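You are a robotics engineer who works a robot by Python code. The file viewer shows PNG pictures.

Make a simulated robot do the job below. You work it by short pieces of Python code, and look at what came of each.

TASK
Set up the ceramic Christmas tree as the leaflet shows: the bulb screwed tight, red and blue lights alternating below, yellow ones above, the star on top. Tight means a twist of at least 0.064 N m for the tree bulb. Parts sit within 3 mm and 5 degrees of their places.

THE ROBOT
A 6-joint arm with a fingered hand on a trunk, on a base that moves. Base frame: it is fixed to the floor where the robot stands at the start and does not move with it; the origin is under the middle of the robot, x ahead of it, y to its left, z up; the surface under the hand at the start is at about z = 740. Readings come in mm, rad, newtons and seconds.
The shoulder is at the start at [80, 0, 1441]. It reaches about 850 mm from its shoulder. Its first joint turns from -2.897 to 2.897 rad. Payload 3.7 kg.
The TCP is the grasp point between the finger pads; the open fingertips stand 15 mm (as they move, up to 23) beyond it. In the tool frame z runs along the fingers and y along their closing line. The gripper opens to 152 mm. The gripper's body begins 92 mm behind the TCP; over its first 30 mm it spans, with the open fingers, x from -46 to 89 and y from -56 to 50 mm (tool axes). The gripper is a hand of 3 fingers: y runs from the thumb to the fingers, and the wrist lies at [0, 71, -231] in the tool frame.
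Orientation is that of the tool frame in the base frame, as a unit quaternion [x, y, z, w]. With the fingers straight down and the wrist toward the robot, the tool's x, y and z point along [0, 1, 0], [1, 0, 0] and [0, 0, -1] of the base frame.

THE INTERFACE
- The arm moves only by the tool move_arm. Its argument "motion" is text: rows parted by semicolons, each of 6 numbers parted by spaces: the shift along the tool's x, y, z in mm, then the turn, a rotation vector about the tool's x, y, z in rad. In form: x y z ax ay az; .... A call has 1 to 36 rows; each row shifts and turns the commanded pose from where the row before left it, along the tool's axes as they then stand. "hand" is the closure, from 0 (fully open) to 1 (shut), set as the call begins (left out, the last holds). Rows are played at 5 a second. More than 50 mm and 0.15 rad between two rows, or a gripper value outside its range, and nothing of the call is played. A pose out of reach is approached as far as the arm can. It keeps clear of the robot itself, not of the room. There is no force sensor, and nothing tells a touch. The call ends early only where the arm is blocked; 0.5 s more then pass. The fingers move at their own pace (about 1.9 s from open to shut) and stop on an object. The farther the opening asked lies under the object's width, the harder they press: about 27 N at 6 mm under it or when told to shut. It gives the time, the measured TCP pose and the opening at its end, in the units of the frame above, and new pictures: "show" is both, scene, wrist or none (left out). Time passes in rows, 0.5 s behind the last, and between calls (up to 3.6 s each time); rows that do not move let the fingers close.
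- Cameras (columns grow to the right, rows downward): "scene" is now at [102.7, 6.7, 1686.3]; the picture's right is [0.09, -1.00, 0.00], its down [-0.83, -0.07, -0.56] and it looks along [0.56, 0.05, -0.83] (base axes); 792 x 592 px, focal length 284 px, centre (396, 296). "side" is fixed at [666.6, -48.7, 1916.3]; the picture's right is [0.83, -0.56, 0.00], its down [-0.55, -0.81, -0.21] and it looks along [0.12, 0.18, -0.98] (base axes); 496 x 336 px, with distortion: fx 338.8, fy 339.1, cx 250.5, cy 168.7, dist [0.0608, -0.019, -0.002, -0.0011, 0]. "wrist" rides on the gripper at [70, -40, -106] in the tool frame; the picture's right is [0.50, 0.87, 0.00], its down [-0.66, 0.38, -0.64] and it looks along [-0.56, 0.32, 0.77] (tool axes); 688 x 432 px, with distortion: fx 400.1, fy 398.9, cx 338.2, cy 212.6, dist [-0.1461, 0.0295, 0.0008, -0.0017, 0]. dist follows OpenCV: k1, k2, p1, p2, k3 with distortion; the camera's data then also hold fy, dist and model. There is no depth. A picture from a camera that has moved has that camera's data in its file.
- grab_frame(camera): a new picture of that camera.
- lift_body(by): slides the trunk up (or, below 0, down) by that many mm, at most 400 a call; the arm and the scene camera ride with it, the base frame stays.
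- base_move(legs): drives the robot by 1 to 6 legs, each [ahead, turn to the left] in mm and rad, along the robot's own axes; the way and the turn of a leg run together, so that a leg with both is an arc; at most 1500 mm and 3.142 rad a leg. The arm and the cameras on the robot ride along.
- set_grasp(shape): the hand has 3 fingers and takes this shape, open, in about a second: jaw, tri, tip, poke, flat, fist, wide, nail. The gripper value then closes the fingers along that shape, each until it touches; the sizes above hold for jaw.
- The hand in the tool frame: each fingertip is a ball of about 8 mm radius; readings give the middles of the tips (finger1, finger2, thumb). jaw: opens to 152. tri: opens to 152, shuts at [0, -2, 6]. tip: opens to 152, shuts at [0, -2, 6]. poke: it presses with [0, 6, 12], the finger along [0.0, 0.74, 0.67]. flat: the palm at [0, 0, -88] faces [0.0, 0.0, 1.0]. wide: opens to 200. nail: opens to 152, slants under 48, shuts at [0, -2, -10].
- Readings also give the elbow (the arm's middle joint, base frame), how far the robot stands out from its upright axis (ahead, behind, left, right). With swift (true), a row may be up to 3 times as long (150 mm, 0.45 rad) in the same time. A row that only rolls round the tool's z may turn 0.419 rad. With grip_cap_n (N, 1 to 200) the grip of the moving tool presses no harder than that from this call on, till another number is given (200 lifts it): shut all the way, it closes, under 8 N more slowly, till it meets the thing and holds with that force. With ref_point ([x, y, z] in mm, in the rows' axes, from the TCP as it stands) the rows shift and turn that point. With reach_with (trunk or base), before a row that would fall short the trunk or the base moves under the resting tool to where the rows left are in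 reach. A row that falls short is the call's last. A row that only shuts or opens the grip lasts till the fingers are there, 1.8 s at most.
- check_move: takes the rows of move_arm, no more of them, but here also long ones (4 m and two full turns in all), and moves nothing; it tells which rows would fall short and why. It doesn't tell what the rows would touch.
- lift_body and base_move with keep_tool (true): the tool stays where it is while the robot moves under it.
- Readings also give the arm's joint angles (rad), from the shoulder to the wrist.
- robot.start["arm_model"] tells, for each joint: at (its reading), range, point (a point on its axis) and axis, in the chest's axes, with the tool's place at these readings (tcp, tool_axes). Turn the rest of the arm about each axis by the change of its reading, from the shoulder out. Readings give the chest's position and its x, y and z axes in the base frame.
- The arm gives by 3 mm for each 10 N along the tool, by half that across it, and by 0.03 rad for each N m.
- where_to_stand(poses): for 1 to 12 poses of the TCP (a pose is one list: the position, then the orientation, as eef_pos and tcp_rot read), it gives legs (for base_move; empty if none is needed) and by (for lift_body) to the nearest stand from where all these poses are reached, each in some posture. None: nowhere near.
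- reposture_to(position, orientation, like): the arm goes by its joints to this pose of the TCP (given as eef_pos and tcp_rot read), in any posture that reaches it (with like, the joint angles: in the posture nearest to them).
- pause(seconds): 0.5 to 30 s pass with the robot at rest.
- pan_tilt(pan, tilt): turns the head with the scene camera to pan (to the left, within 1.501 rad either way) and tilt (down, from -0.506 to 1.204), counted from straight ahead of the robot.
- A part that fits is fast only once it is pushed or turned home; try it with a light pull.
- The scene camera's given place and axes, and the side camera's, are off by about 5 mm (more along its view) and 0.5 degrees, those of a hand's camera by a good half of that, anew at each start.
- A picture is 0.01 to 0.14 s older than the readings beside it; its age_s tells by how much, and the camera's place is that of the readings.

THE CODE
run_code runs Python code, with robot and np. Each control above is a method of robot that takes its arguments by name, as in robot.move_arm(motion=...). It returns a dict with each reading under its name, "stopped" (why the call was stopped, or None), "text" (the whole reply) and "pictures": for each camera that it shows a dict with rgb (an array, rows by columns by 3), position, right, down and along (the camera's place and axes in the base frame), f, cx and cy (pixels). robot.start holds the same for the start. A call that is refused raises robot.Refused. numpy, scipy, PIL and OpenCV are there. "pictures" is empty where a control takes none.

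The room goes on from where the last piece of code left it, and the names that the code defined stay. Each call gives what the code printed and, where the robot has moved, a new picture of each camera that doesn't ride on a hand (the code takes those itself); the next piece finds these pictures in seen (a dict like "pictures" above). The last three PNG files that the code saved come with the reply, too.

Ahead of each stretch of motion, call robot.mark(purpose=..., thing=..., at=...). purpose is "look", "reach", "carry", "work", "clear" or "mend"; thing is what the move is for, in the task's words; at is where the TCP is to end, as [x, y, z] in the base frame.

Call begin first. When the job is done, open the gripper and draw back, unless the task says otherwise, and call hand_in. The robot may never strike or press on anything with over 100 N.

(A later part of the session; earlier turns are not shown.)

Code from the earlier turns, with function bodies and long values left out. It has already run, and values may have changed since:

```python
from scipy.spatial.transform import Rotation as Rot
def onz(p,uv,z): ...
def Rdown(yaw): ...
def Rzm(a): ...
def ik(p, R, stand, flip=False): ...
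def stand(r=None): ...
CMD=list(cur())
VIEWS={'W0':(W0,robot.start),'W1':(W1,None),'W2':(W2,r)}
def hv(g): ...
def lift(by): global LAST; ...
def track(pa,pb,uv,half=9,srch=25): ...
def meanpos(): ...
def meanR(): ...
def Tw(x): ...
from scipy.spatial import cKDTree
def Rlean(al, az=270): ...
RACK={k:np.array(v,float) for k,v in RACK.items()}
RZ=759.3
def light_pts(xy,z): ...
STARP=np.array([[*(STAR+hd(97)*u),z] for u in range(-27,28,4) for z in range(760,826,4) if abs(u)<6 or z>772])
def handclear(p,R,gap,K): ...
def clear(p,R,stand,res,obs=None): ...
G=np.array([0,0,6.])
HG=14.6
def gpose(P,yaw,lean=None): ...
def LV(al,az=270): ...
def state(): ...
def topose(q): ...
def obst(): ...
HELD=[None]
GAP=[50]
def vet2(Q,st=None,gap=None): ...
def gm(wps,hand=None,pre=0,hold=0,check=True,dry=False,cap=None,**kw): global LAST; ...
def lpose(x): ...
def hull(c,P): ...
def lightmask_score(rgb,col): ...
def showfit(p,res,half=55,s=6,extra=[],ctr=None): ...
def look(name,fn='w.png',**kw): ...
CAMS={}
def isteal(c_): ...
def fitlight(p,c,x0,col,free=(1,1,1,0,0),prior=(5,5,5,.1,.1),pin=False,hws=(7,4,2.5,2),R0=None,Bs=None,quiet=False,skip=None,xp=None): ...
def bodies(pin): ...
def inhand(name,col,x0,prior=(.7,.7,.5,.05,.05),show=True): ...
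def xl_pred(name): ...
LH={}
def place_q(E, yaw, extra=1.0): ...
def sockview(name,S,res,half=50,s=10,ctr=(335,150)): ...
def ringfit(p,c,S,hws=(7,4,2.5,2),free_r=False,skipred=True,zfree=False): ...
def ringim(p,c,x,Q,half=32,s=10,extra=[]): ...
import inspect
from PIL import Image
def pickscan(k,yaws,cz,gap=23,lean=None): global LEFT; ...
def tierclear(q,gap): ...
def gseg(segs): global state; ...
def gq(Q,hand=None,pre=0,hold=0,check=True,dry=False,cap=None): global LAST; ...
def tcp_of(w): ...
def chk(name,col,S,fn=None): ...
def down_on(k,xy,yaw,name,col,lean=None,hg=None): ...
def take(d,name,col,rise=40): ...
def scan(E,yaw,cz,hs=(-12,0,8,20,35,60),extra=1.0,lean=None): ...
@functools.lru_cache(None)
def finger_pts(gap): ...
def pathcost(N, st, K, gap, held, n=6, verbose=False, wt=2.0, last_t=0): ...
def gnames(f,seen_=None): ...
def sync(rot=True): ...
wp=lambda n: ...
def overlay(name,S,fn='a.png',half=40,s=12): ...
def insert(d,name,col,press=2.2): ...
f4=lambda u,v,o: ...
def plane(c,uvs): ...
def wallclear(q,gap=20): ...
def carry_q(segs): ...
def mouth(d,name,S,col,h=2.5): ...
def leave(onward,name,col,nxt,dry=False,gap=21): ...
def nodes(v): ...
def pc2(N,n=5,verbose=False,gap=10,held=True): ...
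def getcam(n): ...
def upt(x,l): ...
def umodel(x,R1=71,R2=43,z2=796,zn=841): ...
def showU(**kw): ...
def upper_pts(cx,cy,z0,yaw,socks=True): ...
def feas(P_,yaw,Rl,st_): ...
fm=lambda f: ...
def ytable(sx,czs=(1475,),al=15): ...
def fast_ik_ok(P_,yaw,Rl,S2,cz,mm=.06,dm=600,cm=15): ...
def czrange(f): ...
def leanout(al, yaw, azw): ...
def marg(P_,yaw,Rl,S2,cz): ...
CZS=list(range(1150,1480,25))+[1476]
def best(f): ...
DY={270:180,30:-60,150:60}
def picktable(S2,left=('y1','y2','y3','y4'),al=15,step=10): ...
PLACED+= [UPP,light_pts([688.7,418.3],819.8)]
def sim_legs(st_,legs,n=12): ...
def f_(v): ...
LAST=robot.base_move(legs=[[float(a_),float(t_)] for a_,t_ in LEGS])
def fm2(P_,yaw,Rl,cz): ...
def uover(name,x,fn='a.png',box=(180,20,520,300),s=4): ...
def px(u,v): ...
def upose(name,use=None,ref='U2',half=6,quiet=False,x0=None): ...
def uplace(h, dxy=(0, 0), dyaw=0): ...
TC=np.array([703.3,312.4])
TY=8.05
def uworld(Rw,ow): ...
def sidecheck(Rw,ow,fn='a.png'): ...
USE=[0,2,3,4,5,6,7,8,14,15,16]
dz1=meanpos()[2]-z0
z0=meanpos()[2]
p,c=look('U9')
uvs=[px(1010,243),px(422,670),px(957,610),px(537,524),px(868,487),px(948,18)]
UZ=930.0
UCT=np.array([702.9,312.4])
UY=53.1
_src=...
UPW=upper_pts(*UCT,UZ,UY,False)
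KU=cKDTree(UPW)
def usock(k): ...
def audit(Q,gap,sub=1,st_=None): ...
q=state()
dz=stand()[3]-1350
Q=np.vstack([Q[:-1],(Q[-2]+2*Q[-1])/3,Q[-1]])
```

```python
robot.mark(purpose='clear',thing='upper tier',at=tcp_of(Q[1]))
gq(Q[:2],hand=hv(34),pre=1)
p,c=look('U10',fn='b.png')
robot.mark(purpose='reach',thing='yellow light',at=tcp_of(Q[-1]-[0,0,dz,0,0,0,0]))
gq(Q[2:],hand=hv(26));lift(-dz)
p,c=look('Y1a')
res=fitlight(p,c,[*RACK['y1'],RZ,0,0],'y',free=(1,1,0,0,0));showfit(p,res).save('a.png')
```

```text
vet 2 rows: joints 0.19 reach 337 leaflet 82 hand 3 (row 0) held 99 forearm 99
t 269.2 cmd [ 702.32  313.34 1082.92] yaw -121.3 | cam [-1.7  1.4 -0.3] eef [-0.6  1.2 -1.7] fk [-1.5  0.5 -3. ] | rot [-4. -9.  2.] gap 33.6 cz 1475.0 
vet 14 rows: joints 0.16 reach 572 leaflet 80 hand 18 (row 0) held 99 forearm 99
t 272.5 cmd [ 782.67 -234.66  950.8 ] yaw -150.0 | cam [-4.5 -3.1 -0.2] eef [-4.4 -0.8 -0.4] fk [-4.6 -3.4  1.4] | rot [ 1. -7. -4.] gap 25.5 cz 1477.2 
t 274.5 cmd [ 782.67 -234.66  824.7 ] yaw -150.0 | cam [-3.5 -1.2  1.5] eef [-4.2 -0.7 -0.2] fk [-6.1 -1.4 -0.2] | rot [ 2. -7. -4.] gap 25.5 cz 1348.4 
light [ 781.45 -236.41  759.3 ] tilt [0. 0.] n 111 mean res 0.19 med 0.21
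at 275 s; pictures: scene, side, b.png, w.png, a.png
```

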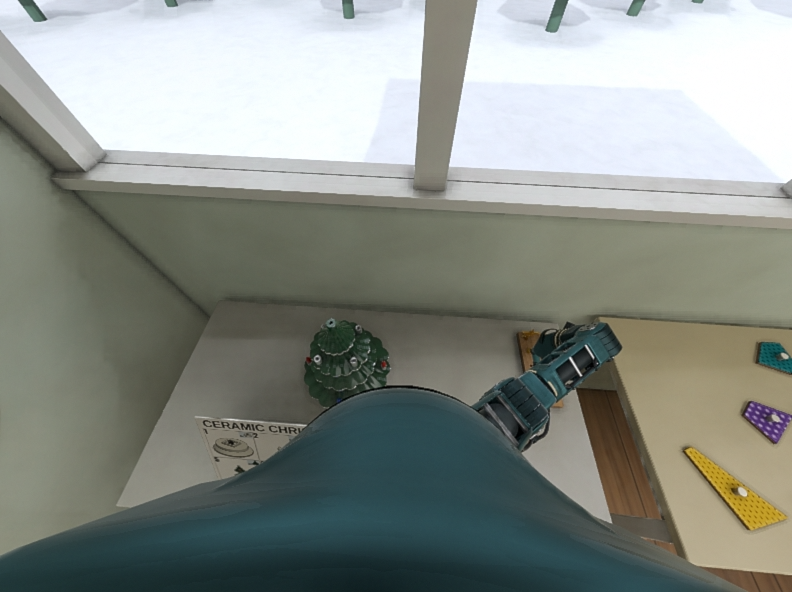

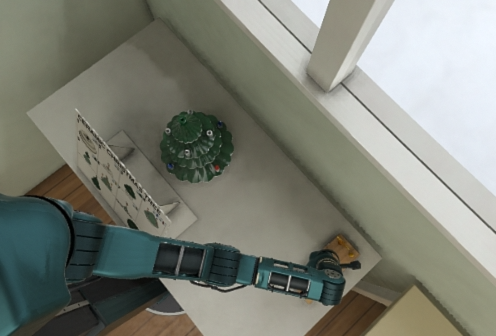

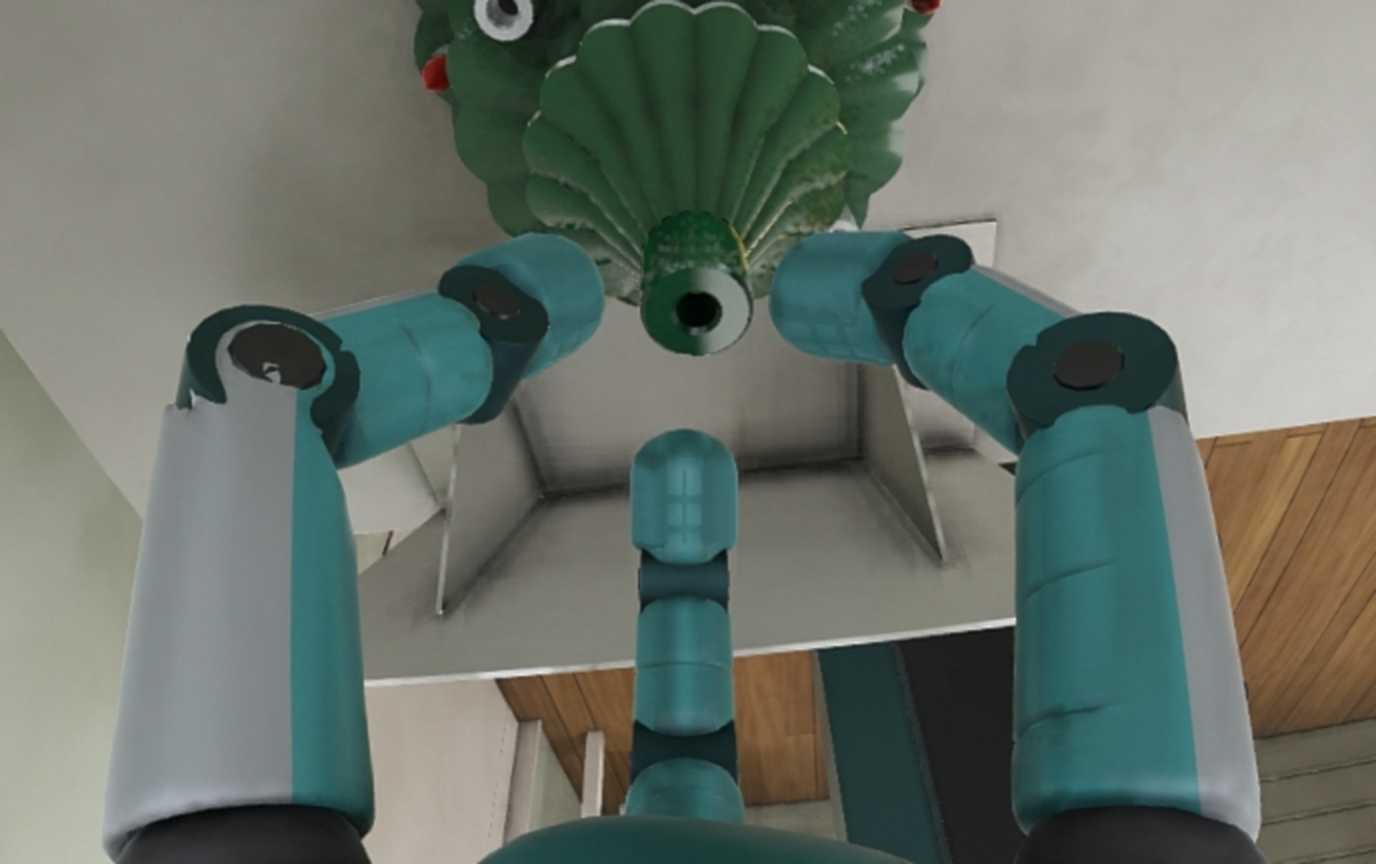

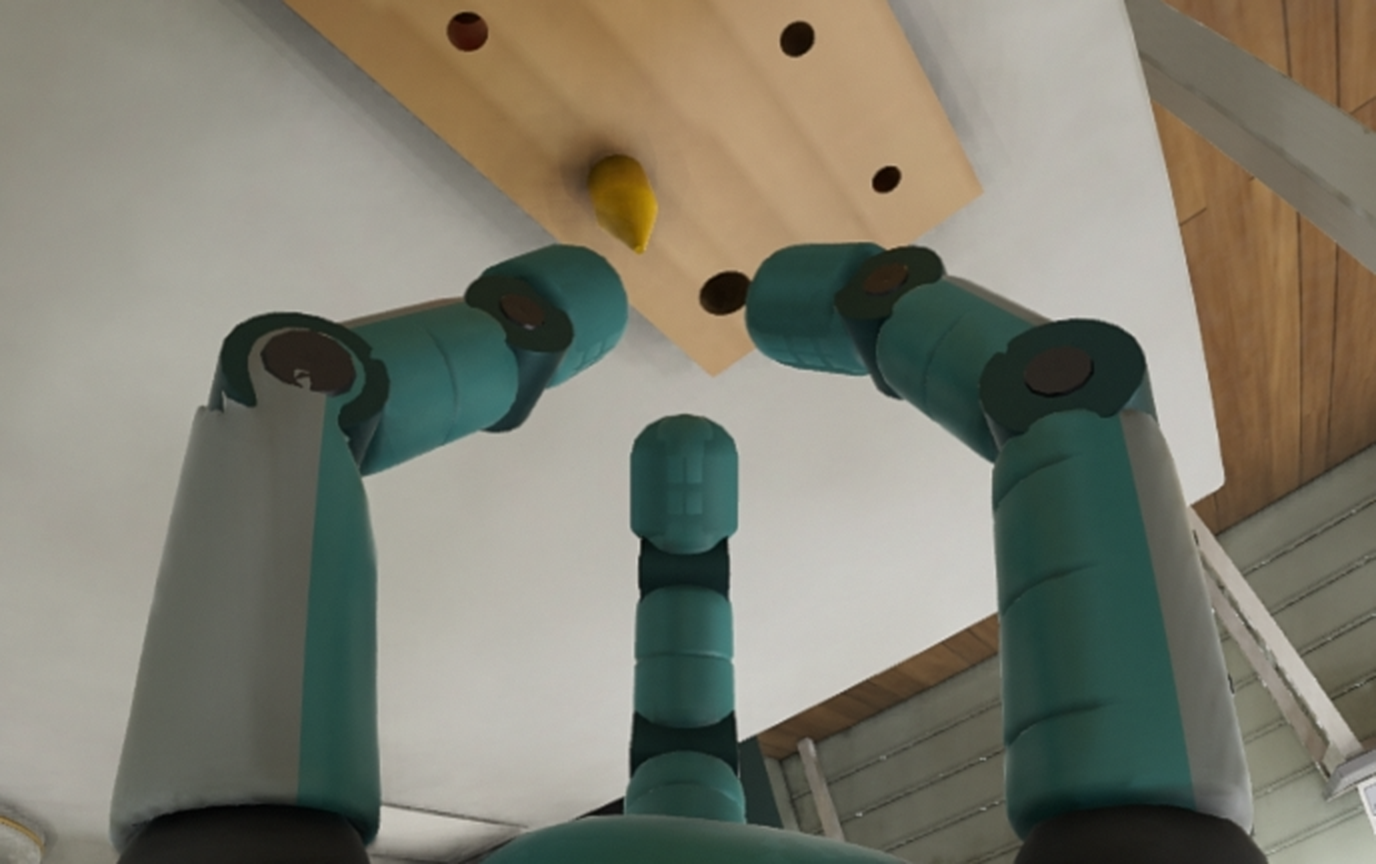

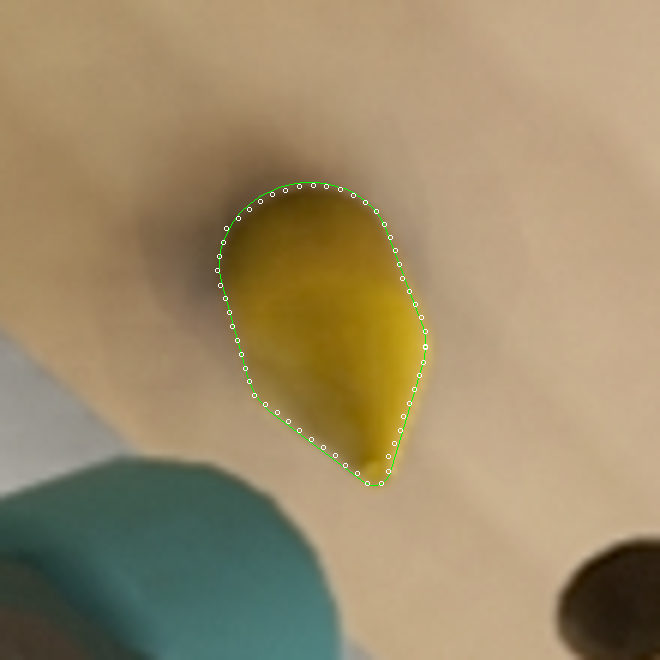

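```python
cU=CAMS['U10'][0];xs,_=ringfit(VIEWS['U10'][0],cU,usock(0));print(usock(0),'top',onz(cU,px(698,313),UZ+128.5))
def take(d,name,col,rise=40):
    nm={'r':'red','b':'blue','y':'yellow'}[col]+' light'
    sync(False);q=state();w=(q[:3]+d,q[3],q[4:]);robot.mark(purpose='reach',thing=nm,at=tcp_of(w))
    gm([w],hand=1,cap=7,hold=4,check=False);GAP[0]=10
    assert LAST['finger_gap']>7
    R_=meanR();LH['A']=R_.T@[0,0,1.];LH['O']=G-14.4*LH['A']
    sync(False);q=state()
    Q=gseg([([(q[:3]+[0,0,14],q[3],q[4:])],dict(step=7.1)),([(q[:3]+[0,0,rise],q[3],q[4:])],dict(step=14))])
    robot.mark(purpose='carry',thing=nm,at=tcp_of(Q[-1]));gq(Q,check=False,cap=12);print(LAST['fingertips'])
    p,c=look(name);r=inhand(name,col,xl_pred(name),prior=(.7,.7,.5,.06,.06));showfit(p,r).save('a.png');return r
d=down_on('y1',res[0][:2],-150,'Y1b','y',lean=LV(15))
Image.open('a.png').copy().save('b.png')
assert np.linalg.norm(d)<4.5
r=take(d,'Y1c','y',rise=27)
```

```text
ring [738.49 360.78 958.     8.     3.8 ] n [np.int64(40), np.int64(44), np.int64(10)] med res 0.45
[739.71 361.42 958.  ] top [ 701.71  311.49 1058.5 ]
vet 5 rows: joints 0.55 reach 597 leaflet 132 hand 33 (row 4) held 99 forearm 99
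t 275.9 cmd [ 782.8  -235.63  779.7 ] yaw -150.0 | cam [1.4 1.8 1.7] eef [0.5 1.9 0.9] fk [-0.6  1.3  0.2] | rot [ 1.  3. -5.] gap 21.9 cz 1348.4 
light [ 781.19 -235.91  759.3 ] tilt [0. 0.] n 123 mean res 0.36 med 0.35
G now [ 781.85 -234.7   774.82] off [-0.66 -1.22 -0.92]
vet 1 rows: joints 0.58 reach 596 leaflet 153 hand 33 (row 0) held 99 forearm 99
t 277.2 cmd [ 782.56 -235.15  779.69] yaw -150.0 | cam [ 0.1  0.6 -1.2] eef [-0.5 -0.5 -1.6] fk [-1.2  0.3 -2.4] | rot [ 1.  3. -4.] gap 12.0 cz 1348.3 
vet 3 rows: joints 0.62 reach 593 leaflet 138 hand 38 (row 0) held 99 forearm 99
t 278.4 cmd [ 782.01 -235.    804.98] yaw -150.0 | cam [-1.4 -1.5  0.1] eef [-1.3 -0.6  0.1] fk [-2.9 -1.4 -0.9] | rot [ 1.  4. -5.] gap 11.3 cz 1348.3 
[[11.1, 5.4, 4.7], [-10.8, 5.9, 5.5], [1.1, -11.4, 5.0]]
light [ 777.04 -237.36  784.64] tilt [-1.14  0.  ] n 72 mean res 0.07 med 0.25
in tool: base [-0.44 -2.08 20.27] axis [-0.02  0.25 -0.97] pin end [-0.2  -5.1  31.88] lean 14.6
at 278 s; pictures: scene, side, b.png, w.png, a.png
```

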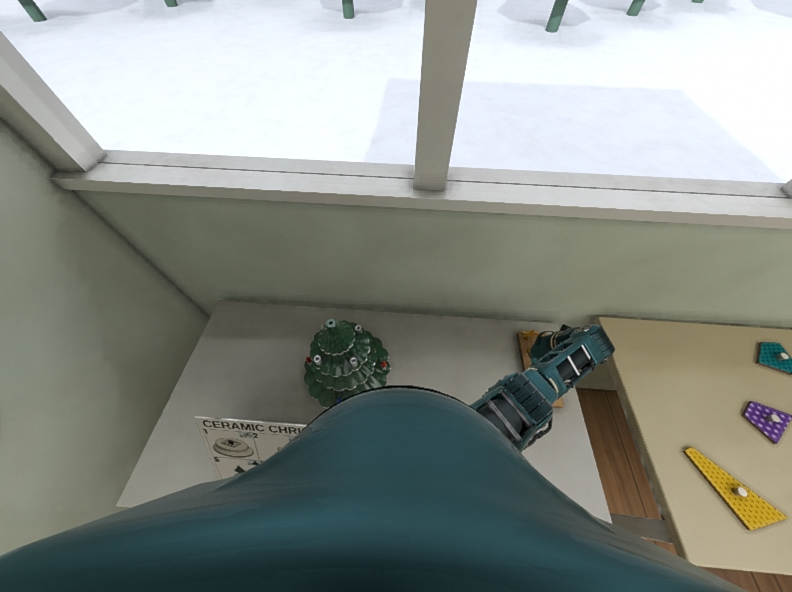

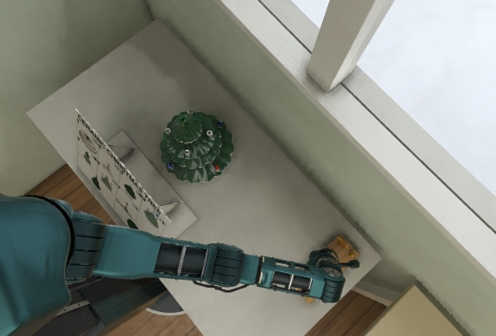

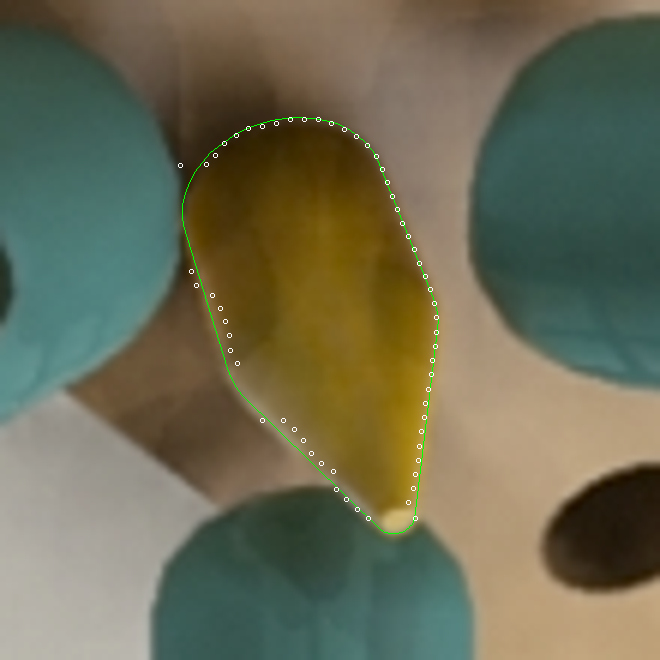

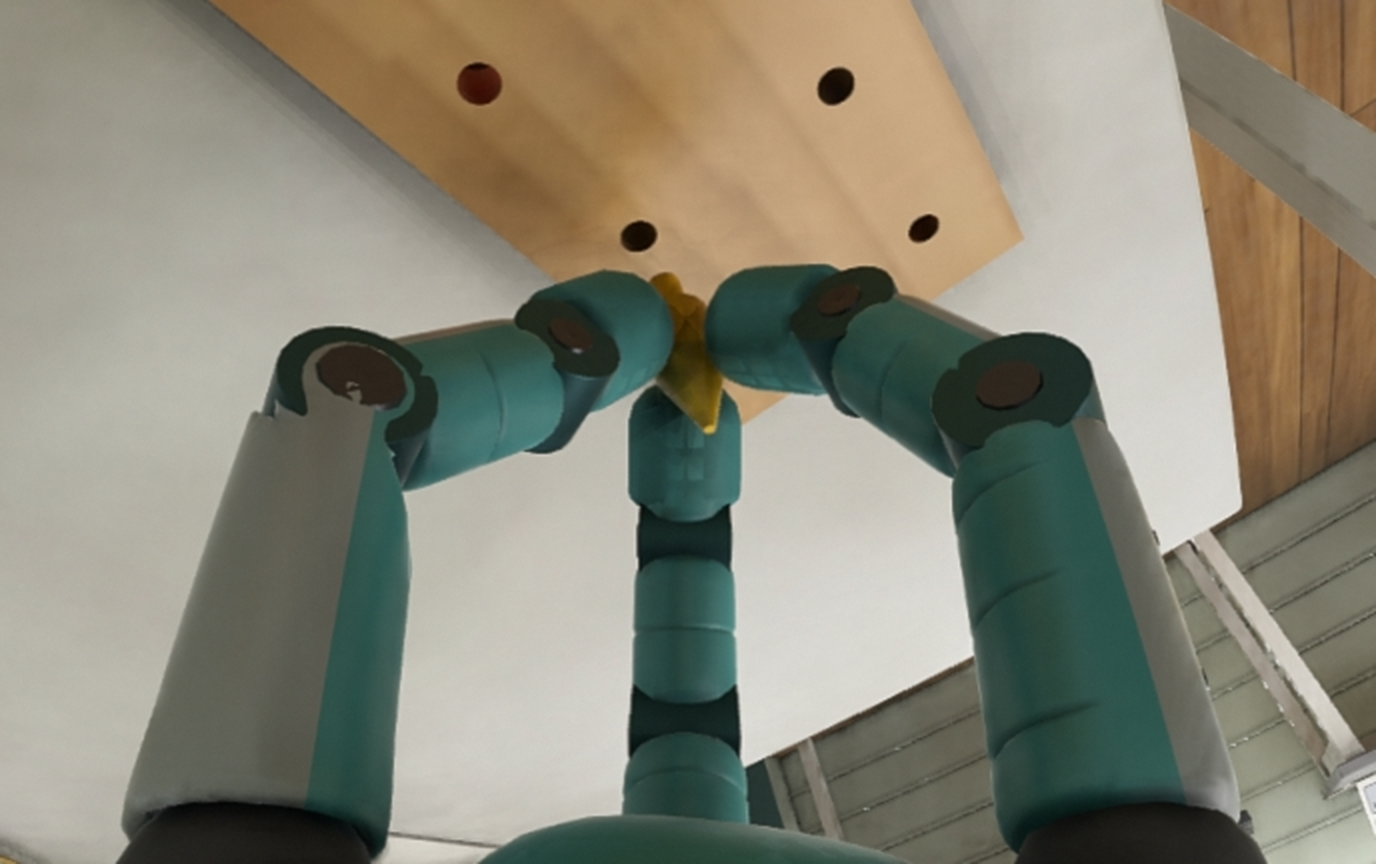

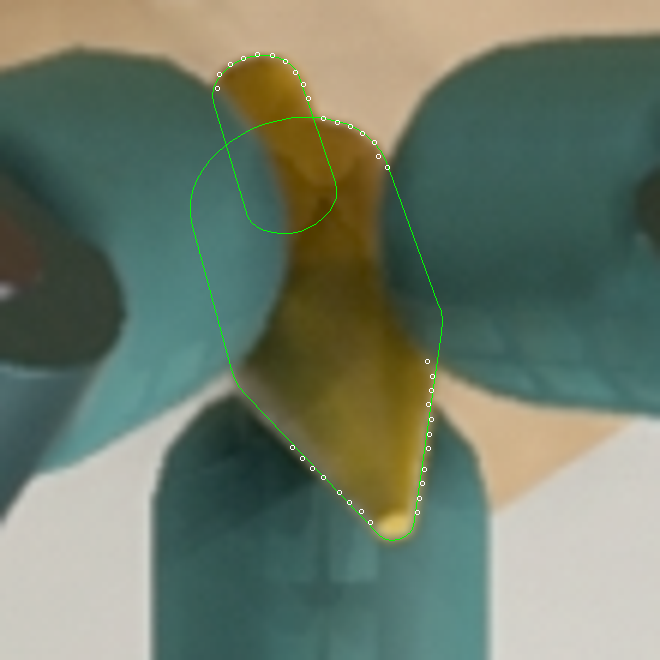

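```python
UCT=np.array([702.4,312.1])
def place_q2(E,yaw,extra=0.5,az=270):
    a=LH['A'];ax=np.cross(a,[0,0,-1.]);rv=ax/np.linalg.norm(ax)*np.arccos(-a[2])+LV(extra,az)
    R=Rdown(np.radians(yaw))@Rot.from_rotvec(rv).as_matrix();return np.array(E)+R@(G-(LH['O']-12*a)),yaw,rv
def uout(k): a_=np.radians(UY+90*k);return np.array([np.cos(a_),np.sin(a_),0])
def plan_from(dz,segs):
    # rows as they will be after the trunk has moved by dz
    sv=CMD[0].copy();CMD[0]=CMD[0]+[0,0,dz]
    try: Q=carry_q(segs);audit(Q,10,st_=(*stand()[:3],stand()[3]+dz));print('wall',min(wallclear(x) for x in Q))
    finally: CMD[0]=sv
    return Q
sync();dz=1476-stand()[3]
w=place_q2(usock(0)+uout(0)*4+[0,0,11],UY-180)
segs=[([([805,-30,968],-152,LV(15)),([815,260,1015],-138,LV(15)),([785,375,1022],-126,w[2]),(w[0]+uout(0)*10+[0,0,14],w[1],w[2])],dict(blend=40,step=42,ease=0)),([w],dict(step=9,ease=0))]
Q=plan_from(dz,segs)
for h in (3,-12):
    x_=place_q2(usock(0)+[0,0,h],UY-180);print(handclear(*topose(np.r_[x_[0],x_[1],x_[2]]),10,KU),fm2(x_[0],x_[1],Rot.from_rotvec(x_[2]).as_matrix(),1476))
```

```text
[ 780. -224.  929. -150.] lean 15 j 0.58 j7 1.8 d 574 leaf 213 hand 144.9 held 138
[ 784. -197.  935. -151.] lean 15 j 0.53 j7 1.9 d 558 leaf 188 hand 146.6 held 152
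[ 789. -157.  943. -151.] lean 15 j 0.48 j7 2.0 d 535 leaf 160 hand 157.2 held 161
[ 794. -117.  951. -151.] lean 15 j 0.45 j7 2.1 d 515 leaf 138 hand 173.8 held 175
[ 799.  -78.  958. -152.] lean 15 j 0.42 j7 2.2 d 497 leaf 123 hand 195.9 held 197
[ 803.  -38.  966. -152.] lean 15 j 0.41 j7 2.3 d 482 leaf 111 hand 221.0 held 224
[ 806.    3.  973. -150.] lean 15 j 0.39 j7 2.4 d 469 leaf 103 hand 220.4 held 242
[ 808.   43.  980. -148.] lean 15 j 0.37 j7 2.5 d 458 leaf 97 hand 189.1 held 213
[ 809.   83.  986. -147.] lean 15 j 0.36 j7 2.5 d 451 leaf 95 hand 159.0 held 179
[ 810.  124.  993. -145.] lean 15 j 0.36 j7 2.6 d 448 leaf 96 hand 131.0 held 146
[ 812.  164.  999. -143.] lean 15 j 0.33 j7 2.7 d 448 leaf 99 hand 104.5 held 115
[ 813.  204. 1006. -141.] lean 15 j 0.27 j7 2.7 d 452 leaf 105 hand 79.9 held 91
[ 813.  245. 1012. -139.] lean 15 j 0.22 j7 2.8 d 459 leaf 113 hand 60.8 held 74
[ 808.  285. 1016. -135.] lean 15 j 0.18 j7 2.8 d 466 leaf 119 hand 47.3 held 63
[ 798.  325. 1019. -131.] lean 15 j 0.16 j7 2.8 d 473 leaf 125 hand 39.7 held 50
[ 784.  363. 1020. -127.] lean 15 j 0.14 j7 2.9 d 481 leaf 130 hand 42.3 held 50
[ 749.  373. 1009. -127.] lean 15 j 0.09 j7 2.9 d 466 leaf 112 hand 23.5 held 31
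[ 746.  369. 1002. -127.] lean 15 j 0.09 j7 2.9 d 465 leaf 108 hand 15.5 held 28
[ 743.  365.  995. -127.] lean 15 j 0.10 j7 2.9 d 464 leaf 104 hand 8.1 held 20
wall 22.810157487328667
2.9586222462346363 m0.10 d463 c100 j7 2.9
3.042949950726765 m0.11 d471 c98 j7 2.9
at 278 s; pictures: none, as the robot has not moved
```

```python
robot.mark(purpose='carry',thing='yellow light',at=tcp_of(w));lift(dz);sync()
segs=[([([795,-30,968],-152,LV(15)),([803,260,1018],-138,LV(15)),([778,372,1024],-126,w[2]),(w[0]+uout(0)*9+[0,0,14],w[1],w[2])],dict(blend=40,step=42,ease=0)),([w],dict(step=9,ease=0))]
gq(carry_q(segs))
p,c=look('Y1d')
x,Qr=ringfit(p,c,usock(0));d=overlay('Y1d',x[:3])
```

```text
t 280.7 cmd [ 780.14 -236.16  932.44] yaw -150.0 | cam [ 1.8 -2.3 -0.6] eef [ 1.9 -0.4 -0.4] fk [ 1.1 -1.  -1.2] | rot [-1. -1. -1.] gap 11.3 cz 1474.5 
vet 19 rows: joints 0.09 reach 574 leaflet 89 hand 8 (row 18) held 20 forearm 99
t 285.0 cmd [ 744.31  366.5  1001.1 ] yaw -126.9 | cam [-3.2  0.2 -1. ] eef [-4.9  1.9 -1.2] fk [-4.1  0.8 -1.3] | rot [-6. -1.  6.] gap 11.4 cz 1475.5 
ring [738.62 360.8  958.     8.     3.8 ] n [np.int64(61), np.int64(63), np.int64(20)] med res 0.56
pin end [737.57 365.08 967.85] to socket [ 1.04 -4.28 -9.85] tilt [-0.72  0.25]
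at 285 s; pictures: scene, side, w.png, a.png
```

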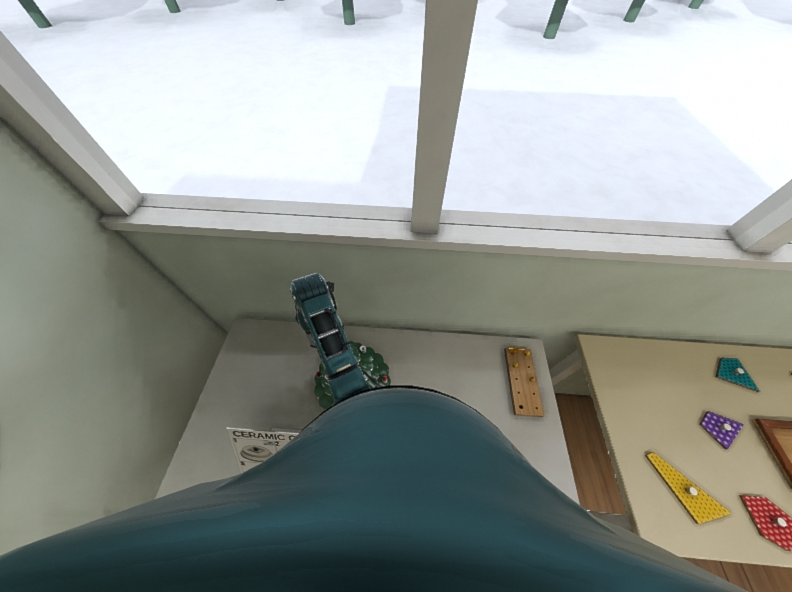

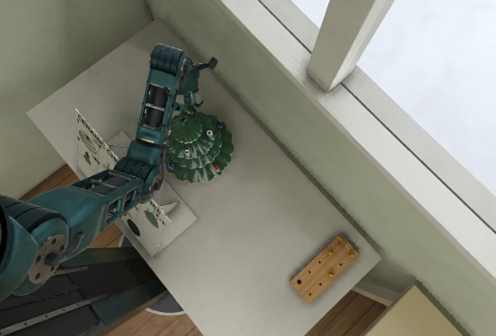

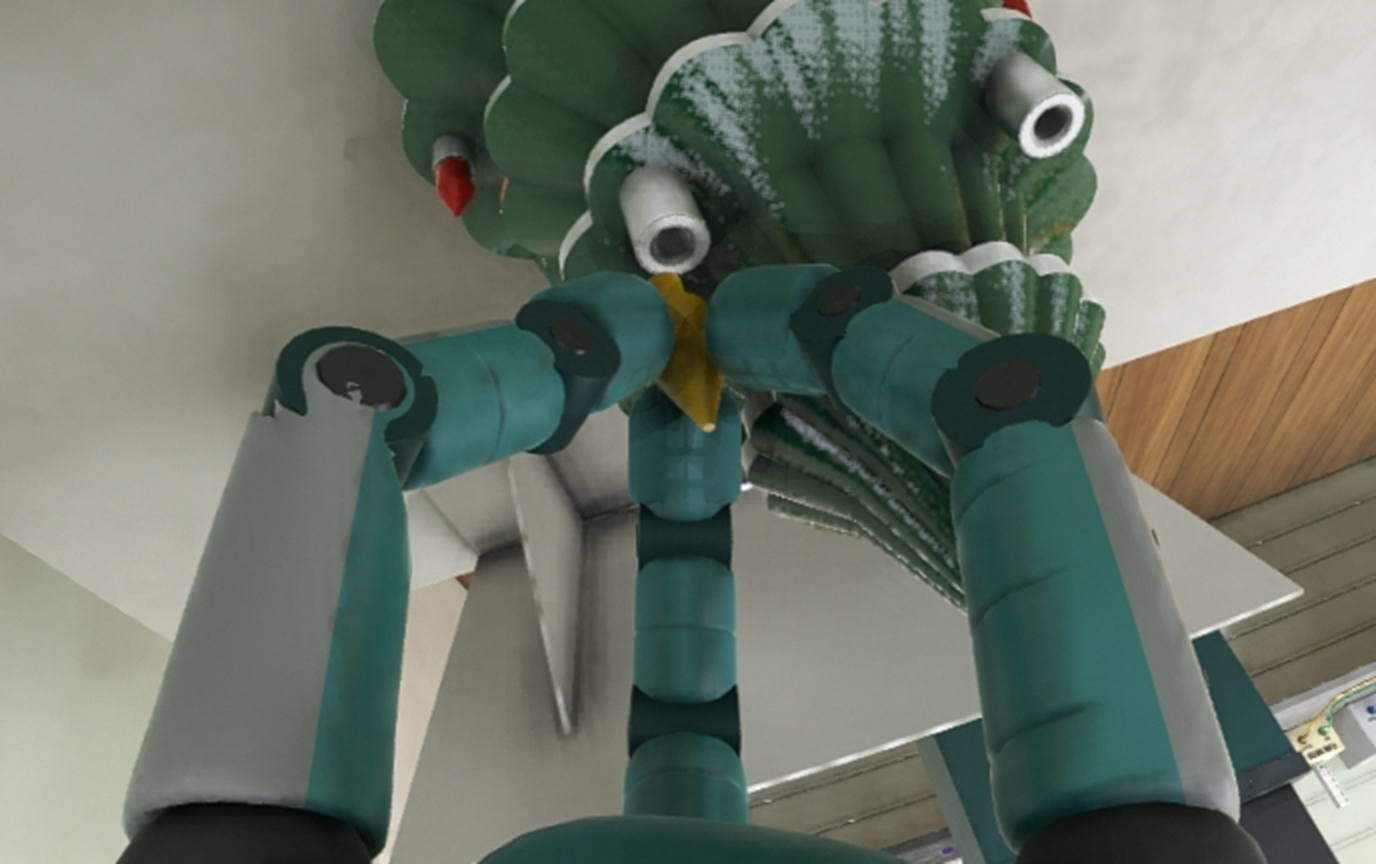

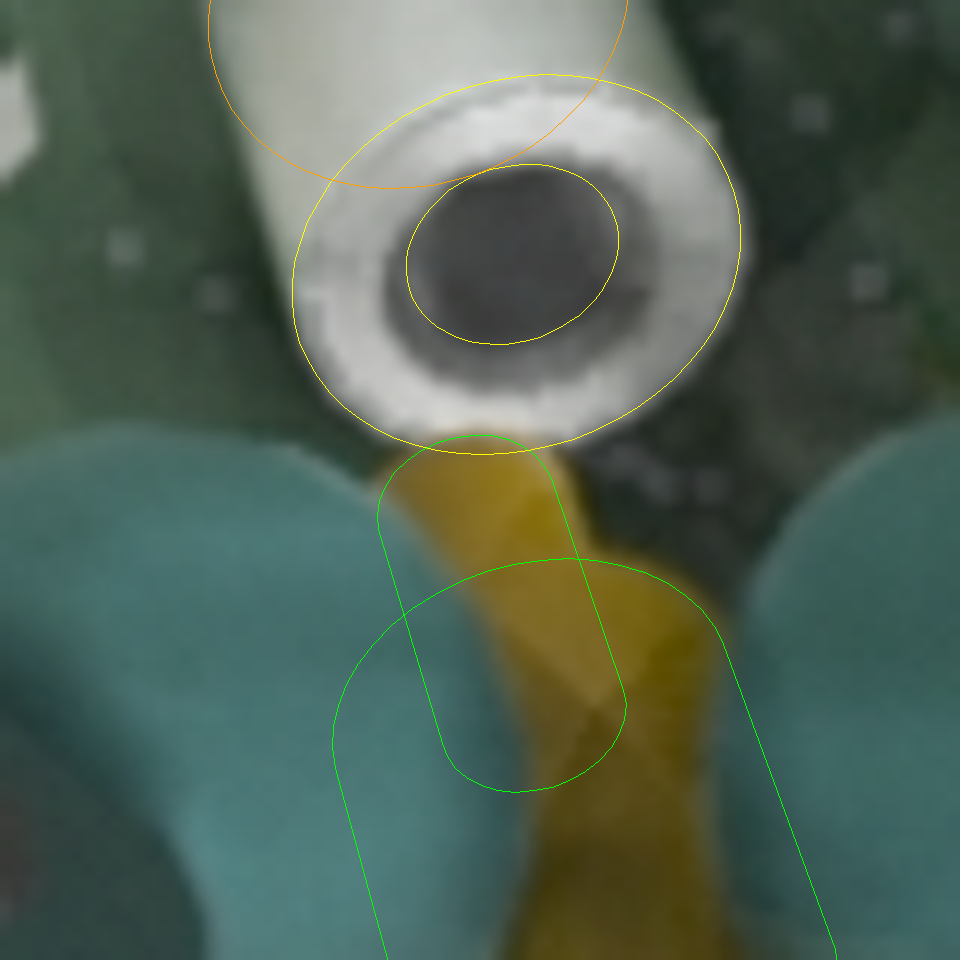

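```python
x3,_=ringfit(p,c,usock(3));print('spacing',np.linalg.norm(x3[:2]-x[:2]),'expected',61.3*2**.5)
d,Sx=mouth(d,'Y1e',x[:3],'y')
if np.hypot(*d[:2])<1.3: insert(d*[.7,.7,1],'Y1f','y',press=1.3)
```

```text
ring [750.77 275.11 958.     8.     3.8 ] n [np.int64(72), np.int64(72), np.int64(15)] med res 0.42
spacing 86.54457264754191 expected 86.69129137347073
vet 3 rows: joints 0.09 reach 464 leaflet 100 hand 3 (row 2) held 12 forearm 99
t 286.1 cmd [741.28 363.18 992.59] yaw -126.9 | cam [0.3 0.4 0.8] eef [ 0.1  0.5 -1. ] fk [-0.2  0.3 -0.6] | rot [-6. -0.  5.] gap 11.4 cz 1475.5 
ring [738.87 360.34 958.     8.     3.8 ] n [np.int64(27), np.int64(40), np.int64(15)] med res 0.28
pin end [738.69 361.19 960.22] to socket [ 0.17 -0.85 -2.22] tilt [-0.75  0.28]
vet 5 rows: joints 0.10 reach 472 leaflet 98 hand 2 (row 1) held 2 forearm 92
t 287.6 cmd [741.5  362.98 976.78] yaw -126.9 | cam [0.6 1.2 0.4] eef [ 0.5  1.3 -0.3] fk [ 1.4  0.3 -0.7] | rot [-5. -2.  5.] gap 12.0 cz 1475.1 
moved -15.7 of -14.2
at 288 s; pictures: scene, side, b.png, w.png, a.png
```

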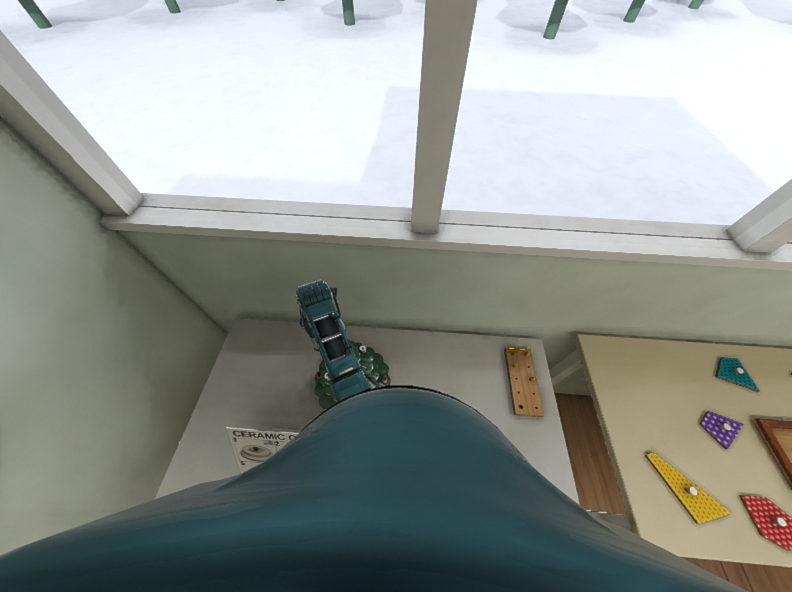

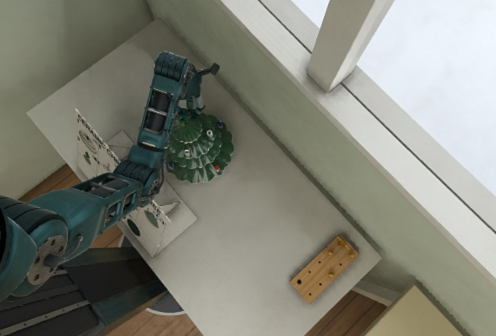

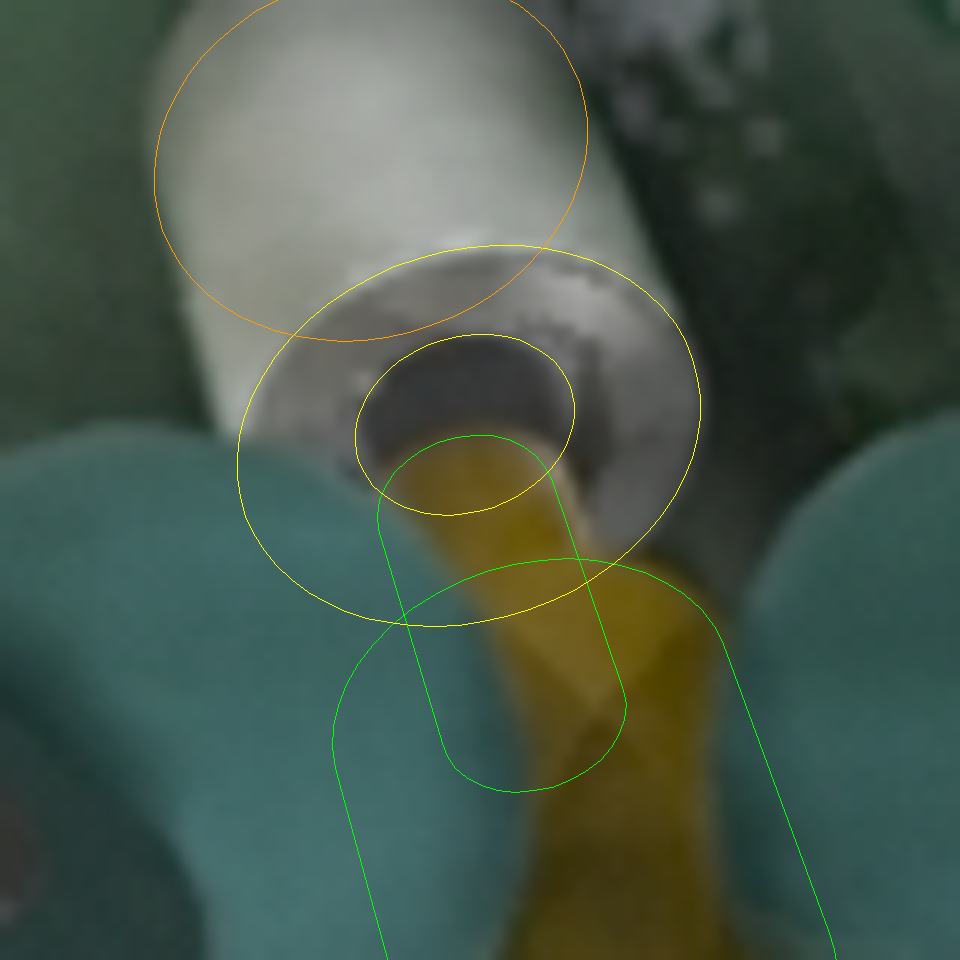

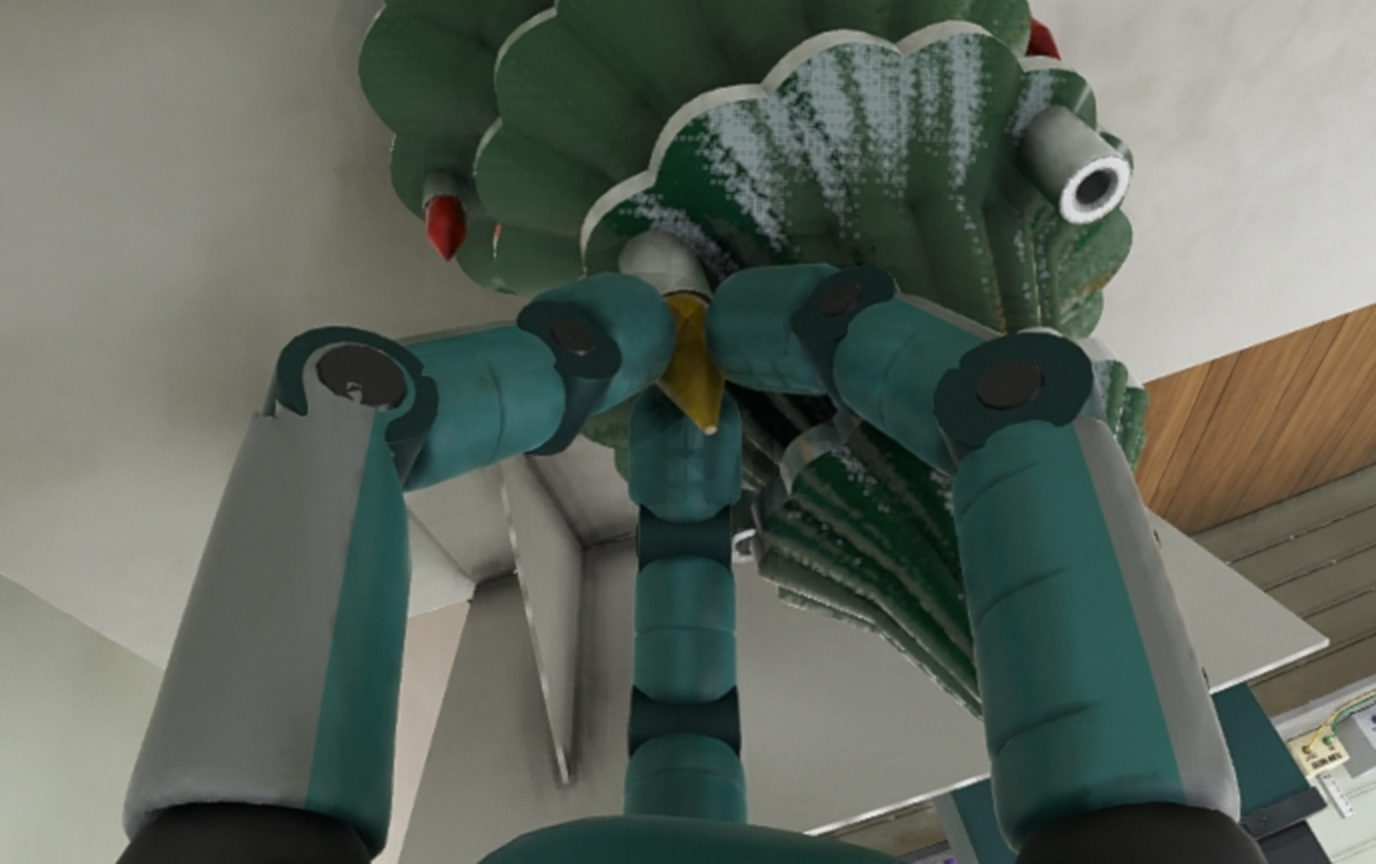

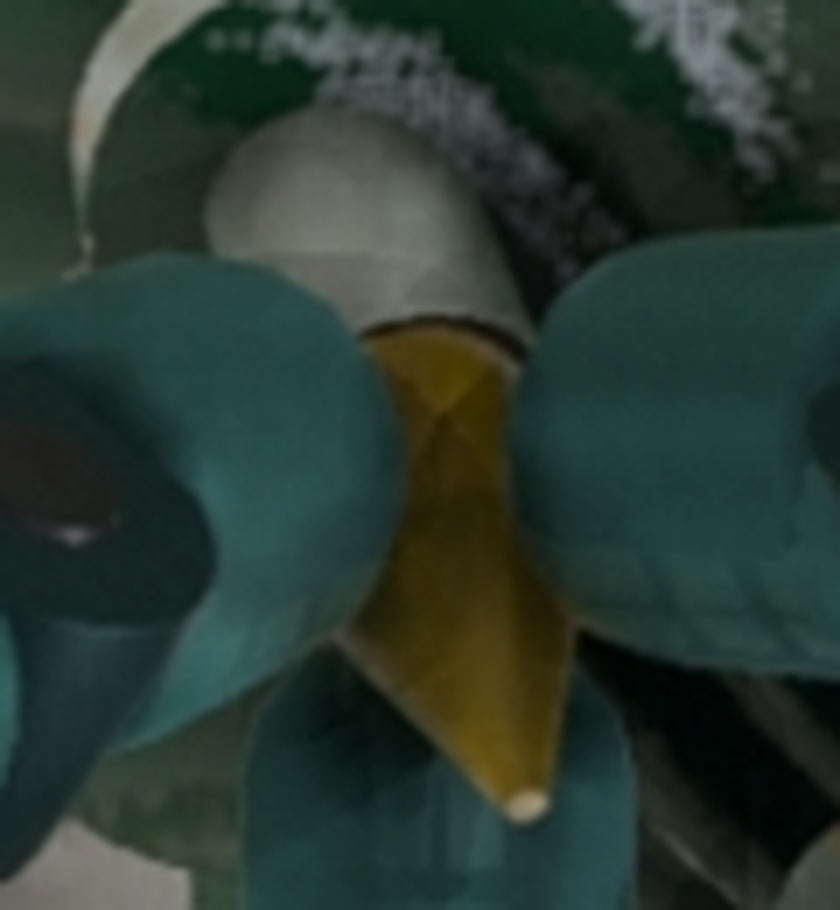

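```python
HELD[0]=None;PLACED.append(light_pts([738.8,360.6],958));sx=stand()[:3]
for k in (1,2,3):
    for az in (270,30,150):
        y_=UY+90*k+DY[az];print(k,az,'yaw %.0f'%((y_+180)%360-180),[fm2(usock(k)+[0,0,HG+h],y_,Rlean(15,az),1476) for h in (-2,23,40)])
S2=(sx[0]+80*np.cos(sx[2]),sx[1]+80*np.sin(sx[2]));print(S2)
def picks(k,left,azs=(270,30,150),al=15):
    K_=cKDTree(np.vstack([light_pts(RACK[j],RZ) for j in left if j!=k]+[STARP]))
    for az in azs:
        o_=[]
        for y_ in range(-180,180,10):
            hc=min(handclear(*gpose([*RACK[k],RZ+HG+h],y_,Rlean(al,az)),23,K_) for h in (0,15,30))
            if hc<5: continue
            v=[min(marg([*RACK[k],RZ+HG+h],y_,Rlean(al,az),S2,cz) for h in (0,40)) for cz in CZS];ok_=[c_ for c_,m_ in zip(CZS,v) if m_>.1]
            if ok_: o_.append('%d:h%.0f z%d j%.1f'%(y_,hc,ok_[-1],ik(*gpose([*RACK[k],RZ+HG],y_,Rlean(al,az)),(*sx,ok_[-1]))[0][6]))
        print(k,az,o_)
for k in ('y2','y3','y4'): picks(k,('y2','y3','y4'))
```

```text
1 270 yaw -37 ['m-0.01 d418 c84 j7 1.6', 'm-0.09 d403 c84 j7 1.7', 'm-0.14 d393 c85 j7 1.7']
1 30 yaw 83 ['m-0.44 d483 c67 j7 -0.7', 'm-0.51 d469 c89 j7 -0.8', 'm-0.55 d460 c99 j7 -0.9']
1 150 yaw -157 ['m0.45 d393 c95 j7 -2.6', 'm0.39 d375 c98 j7 -2.6', 'm0.35 d363 c98 j7 -2.7']
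2 270 yaw 53 ['m-0.41 d388 c69 j7 -0.5', 'm-0.51 d372 c86 j7 -0.5', 'm-0.57 d361 c84 j7 -0.6']
2 30 yaw 173 ['m0.33 d334 c98 j7 -2.2', 'm0.24 d313 c101 j7 -2.3', 'm0.19 d299 c106 j7 -2.3']
2 150 yaw -67 ['m0.19 d370 c98 j7 1.5', 'm0.13 d351 c101 j7 1.6', 'm0.08 d338 c106 j7 1.7']
3 270 yaw 143 ['m0.26 d443 c85 j7 -2.1', 'm0.17 d429 c88 j7 -2.2', 'm0.12 d420 c90 j7 -2.2']
3 30 yaw -97 ['m0.29 d467 c86 j7 2.1', 'm0.23 d452 c88 j7 2.2', 'm0.19 d442 c90 j7 2.2']
3 150 yaw 23 ['m-0.51 d545 c154 j7 -0.0', 'm-0.60 d533 c155 j7 -0.0', 'm-0.66 d525 c156 j7 0.0']
(np.float64(426.29575753830926), np.float64(113.76797264772513))
y2 270 ['-180:h24 z1225 j2.3', '-170:h23 z1225 j2.1', '-160:h21 z1225 j2.0', '-150:h19 z1225 j1.8', '-140:h12 z1200 j1.7', '-130:h7 z1200 j1.5', '-120:h7 z1200 j1.4', '30:h36 z1200 j-1.3', '40:h40 z1200 j-1.5', '50:h43 z1200 j-1.7', '60:h43 z1225 j-1.8', '70:h40 z1225 j-1.9', '80:h36 z1225 j-2.1', '90:h33 z1225 j-2.3', '100:h29 z1225 j-2.5', '110:h26 z1225 j-2.6', '120:h24 z1225 j-2.8', '150:h30 z1225 j2.9', '160:h35 z1225 j2.7', '170:h30 z1225 j2.5']
y2 30 ['-180:h43 z1250 j2.0', '-170:h40 z1200 j2.0', '30:h27 z1200 j-1.1', '40:h34 z1250 j-1.2', '50:h40 z1300 j-1.2', '60:h38 z1325 j-1.3', '70:h35 z1350 j-1.3', '80:h30 z1350 j-1.6', '90:h26 z1375 j-1.6', '100:h24 z1375 j-1.9', '110:h24 z1375 j-2.3', '120:h26 z1375 j-2.8', '140:h33 z1350 j2.7', '150:h36 z1325 j2.5', '160:h40 z1300 j2.3', '170:h43 z1275 j2.2']
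y2 150 ['-180:h38 z1375 j1.7', '-170:h35 z1350 j1.6', '-160:h30 z1350 j1.4', '-150:h26 z1325 j1.3', '-140:h24 z1300 j1.2', '-130:h24 z1250 j1.2', '-120:h26 z1225 j1.1', '80:h21 z1175 j-2.0', '90:h19 z1225 j-2.1', '100:h12 z1275 j-2.1', '110:h7 z1300 j-2.3', '120:h7 z1325 j-2.4', '130:h12 z1350 j-2.6', '150:h27 z1350 j2.9', '160:h34 z1375 j2.4', '170:h40 z1375 j2.0']
y3 270 ['-120:h9 z1225 j1.4', '30:h8 z1225 j-1.2']
y3 30 ['100:h6 z1375 j-1.8', '110:h13 z1375 j-2.1', '120:h20 z1375 j-2.5', '130:h22 z1225 j-2.9', '150:h8 z1350 j2.6']
y3 150 ['-140:h6 z1325 j1.3', '-130:h13 z1300 j1.2', '-120:h20 z1250 j1.2', '-110:h22 z1225 j1.0', '120:h9 z1325 j-2.3']
y4 270 []
y4 30 ['80:h5 z1250 j-1.6', '90:h8 z1275 j-1.7', '100:h10 z1275 j-2.0', '110:h6 z1300 j-2.2']
y4 150 ['-160:h5 z1250 j1.7', '-150:h8 z1225 j1.6', '-140:h10 z1200 j1.4', '-130:h6 z1150 j1.4', '110:h7 z1150 j-2.4']
at 288 s; pictures: none, as the robot has not moved
```

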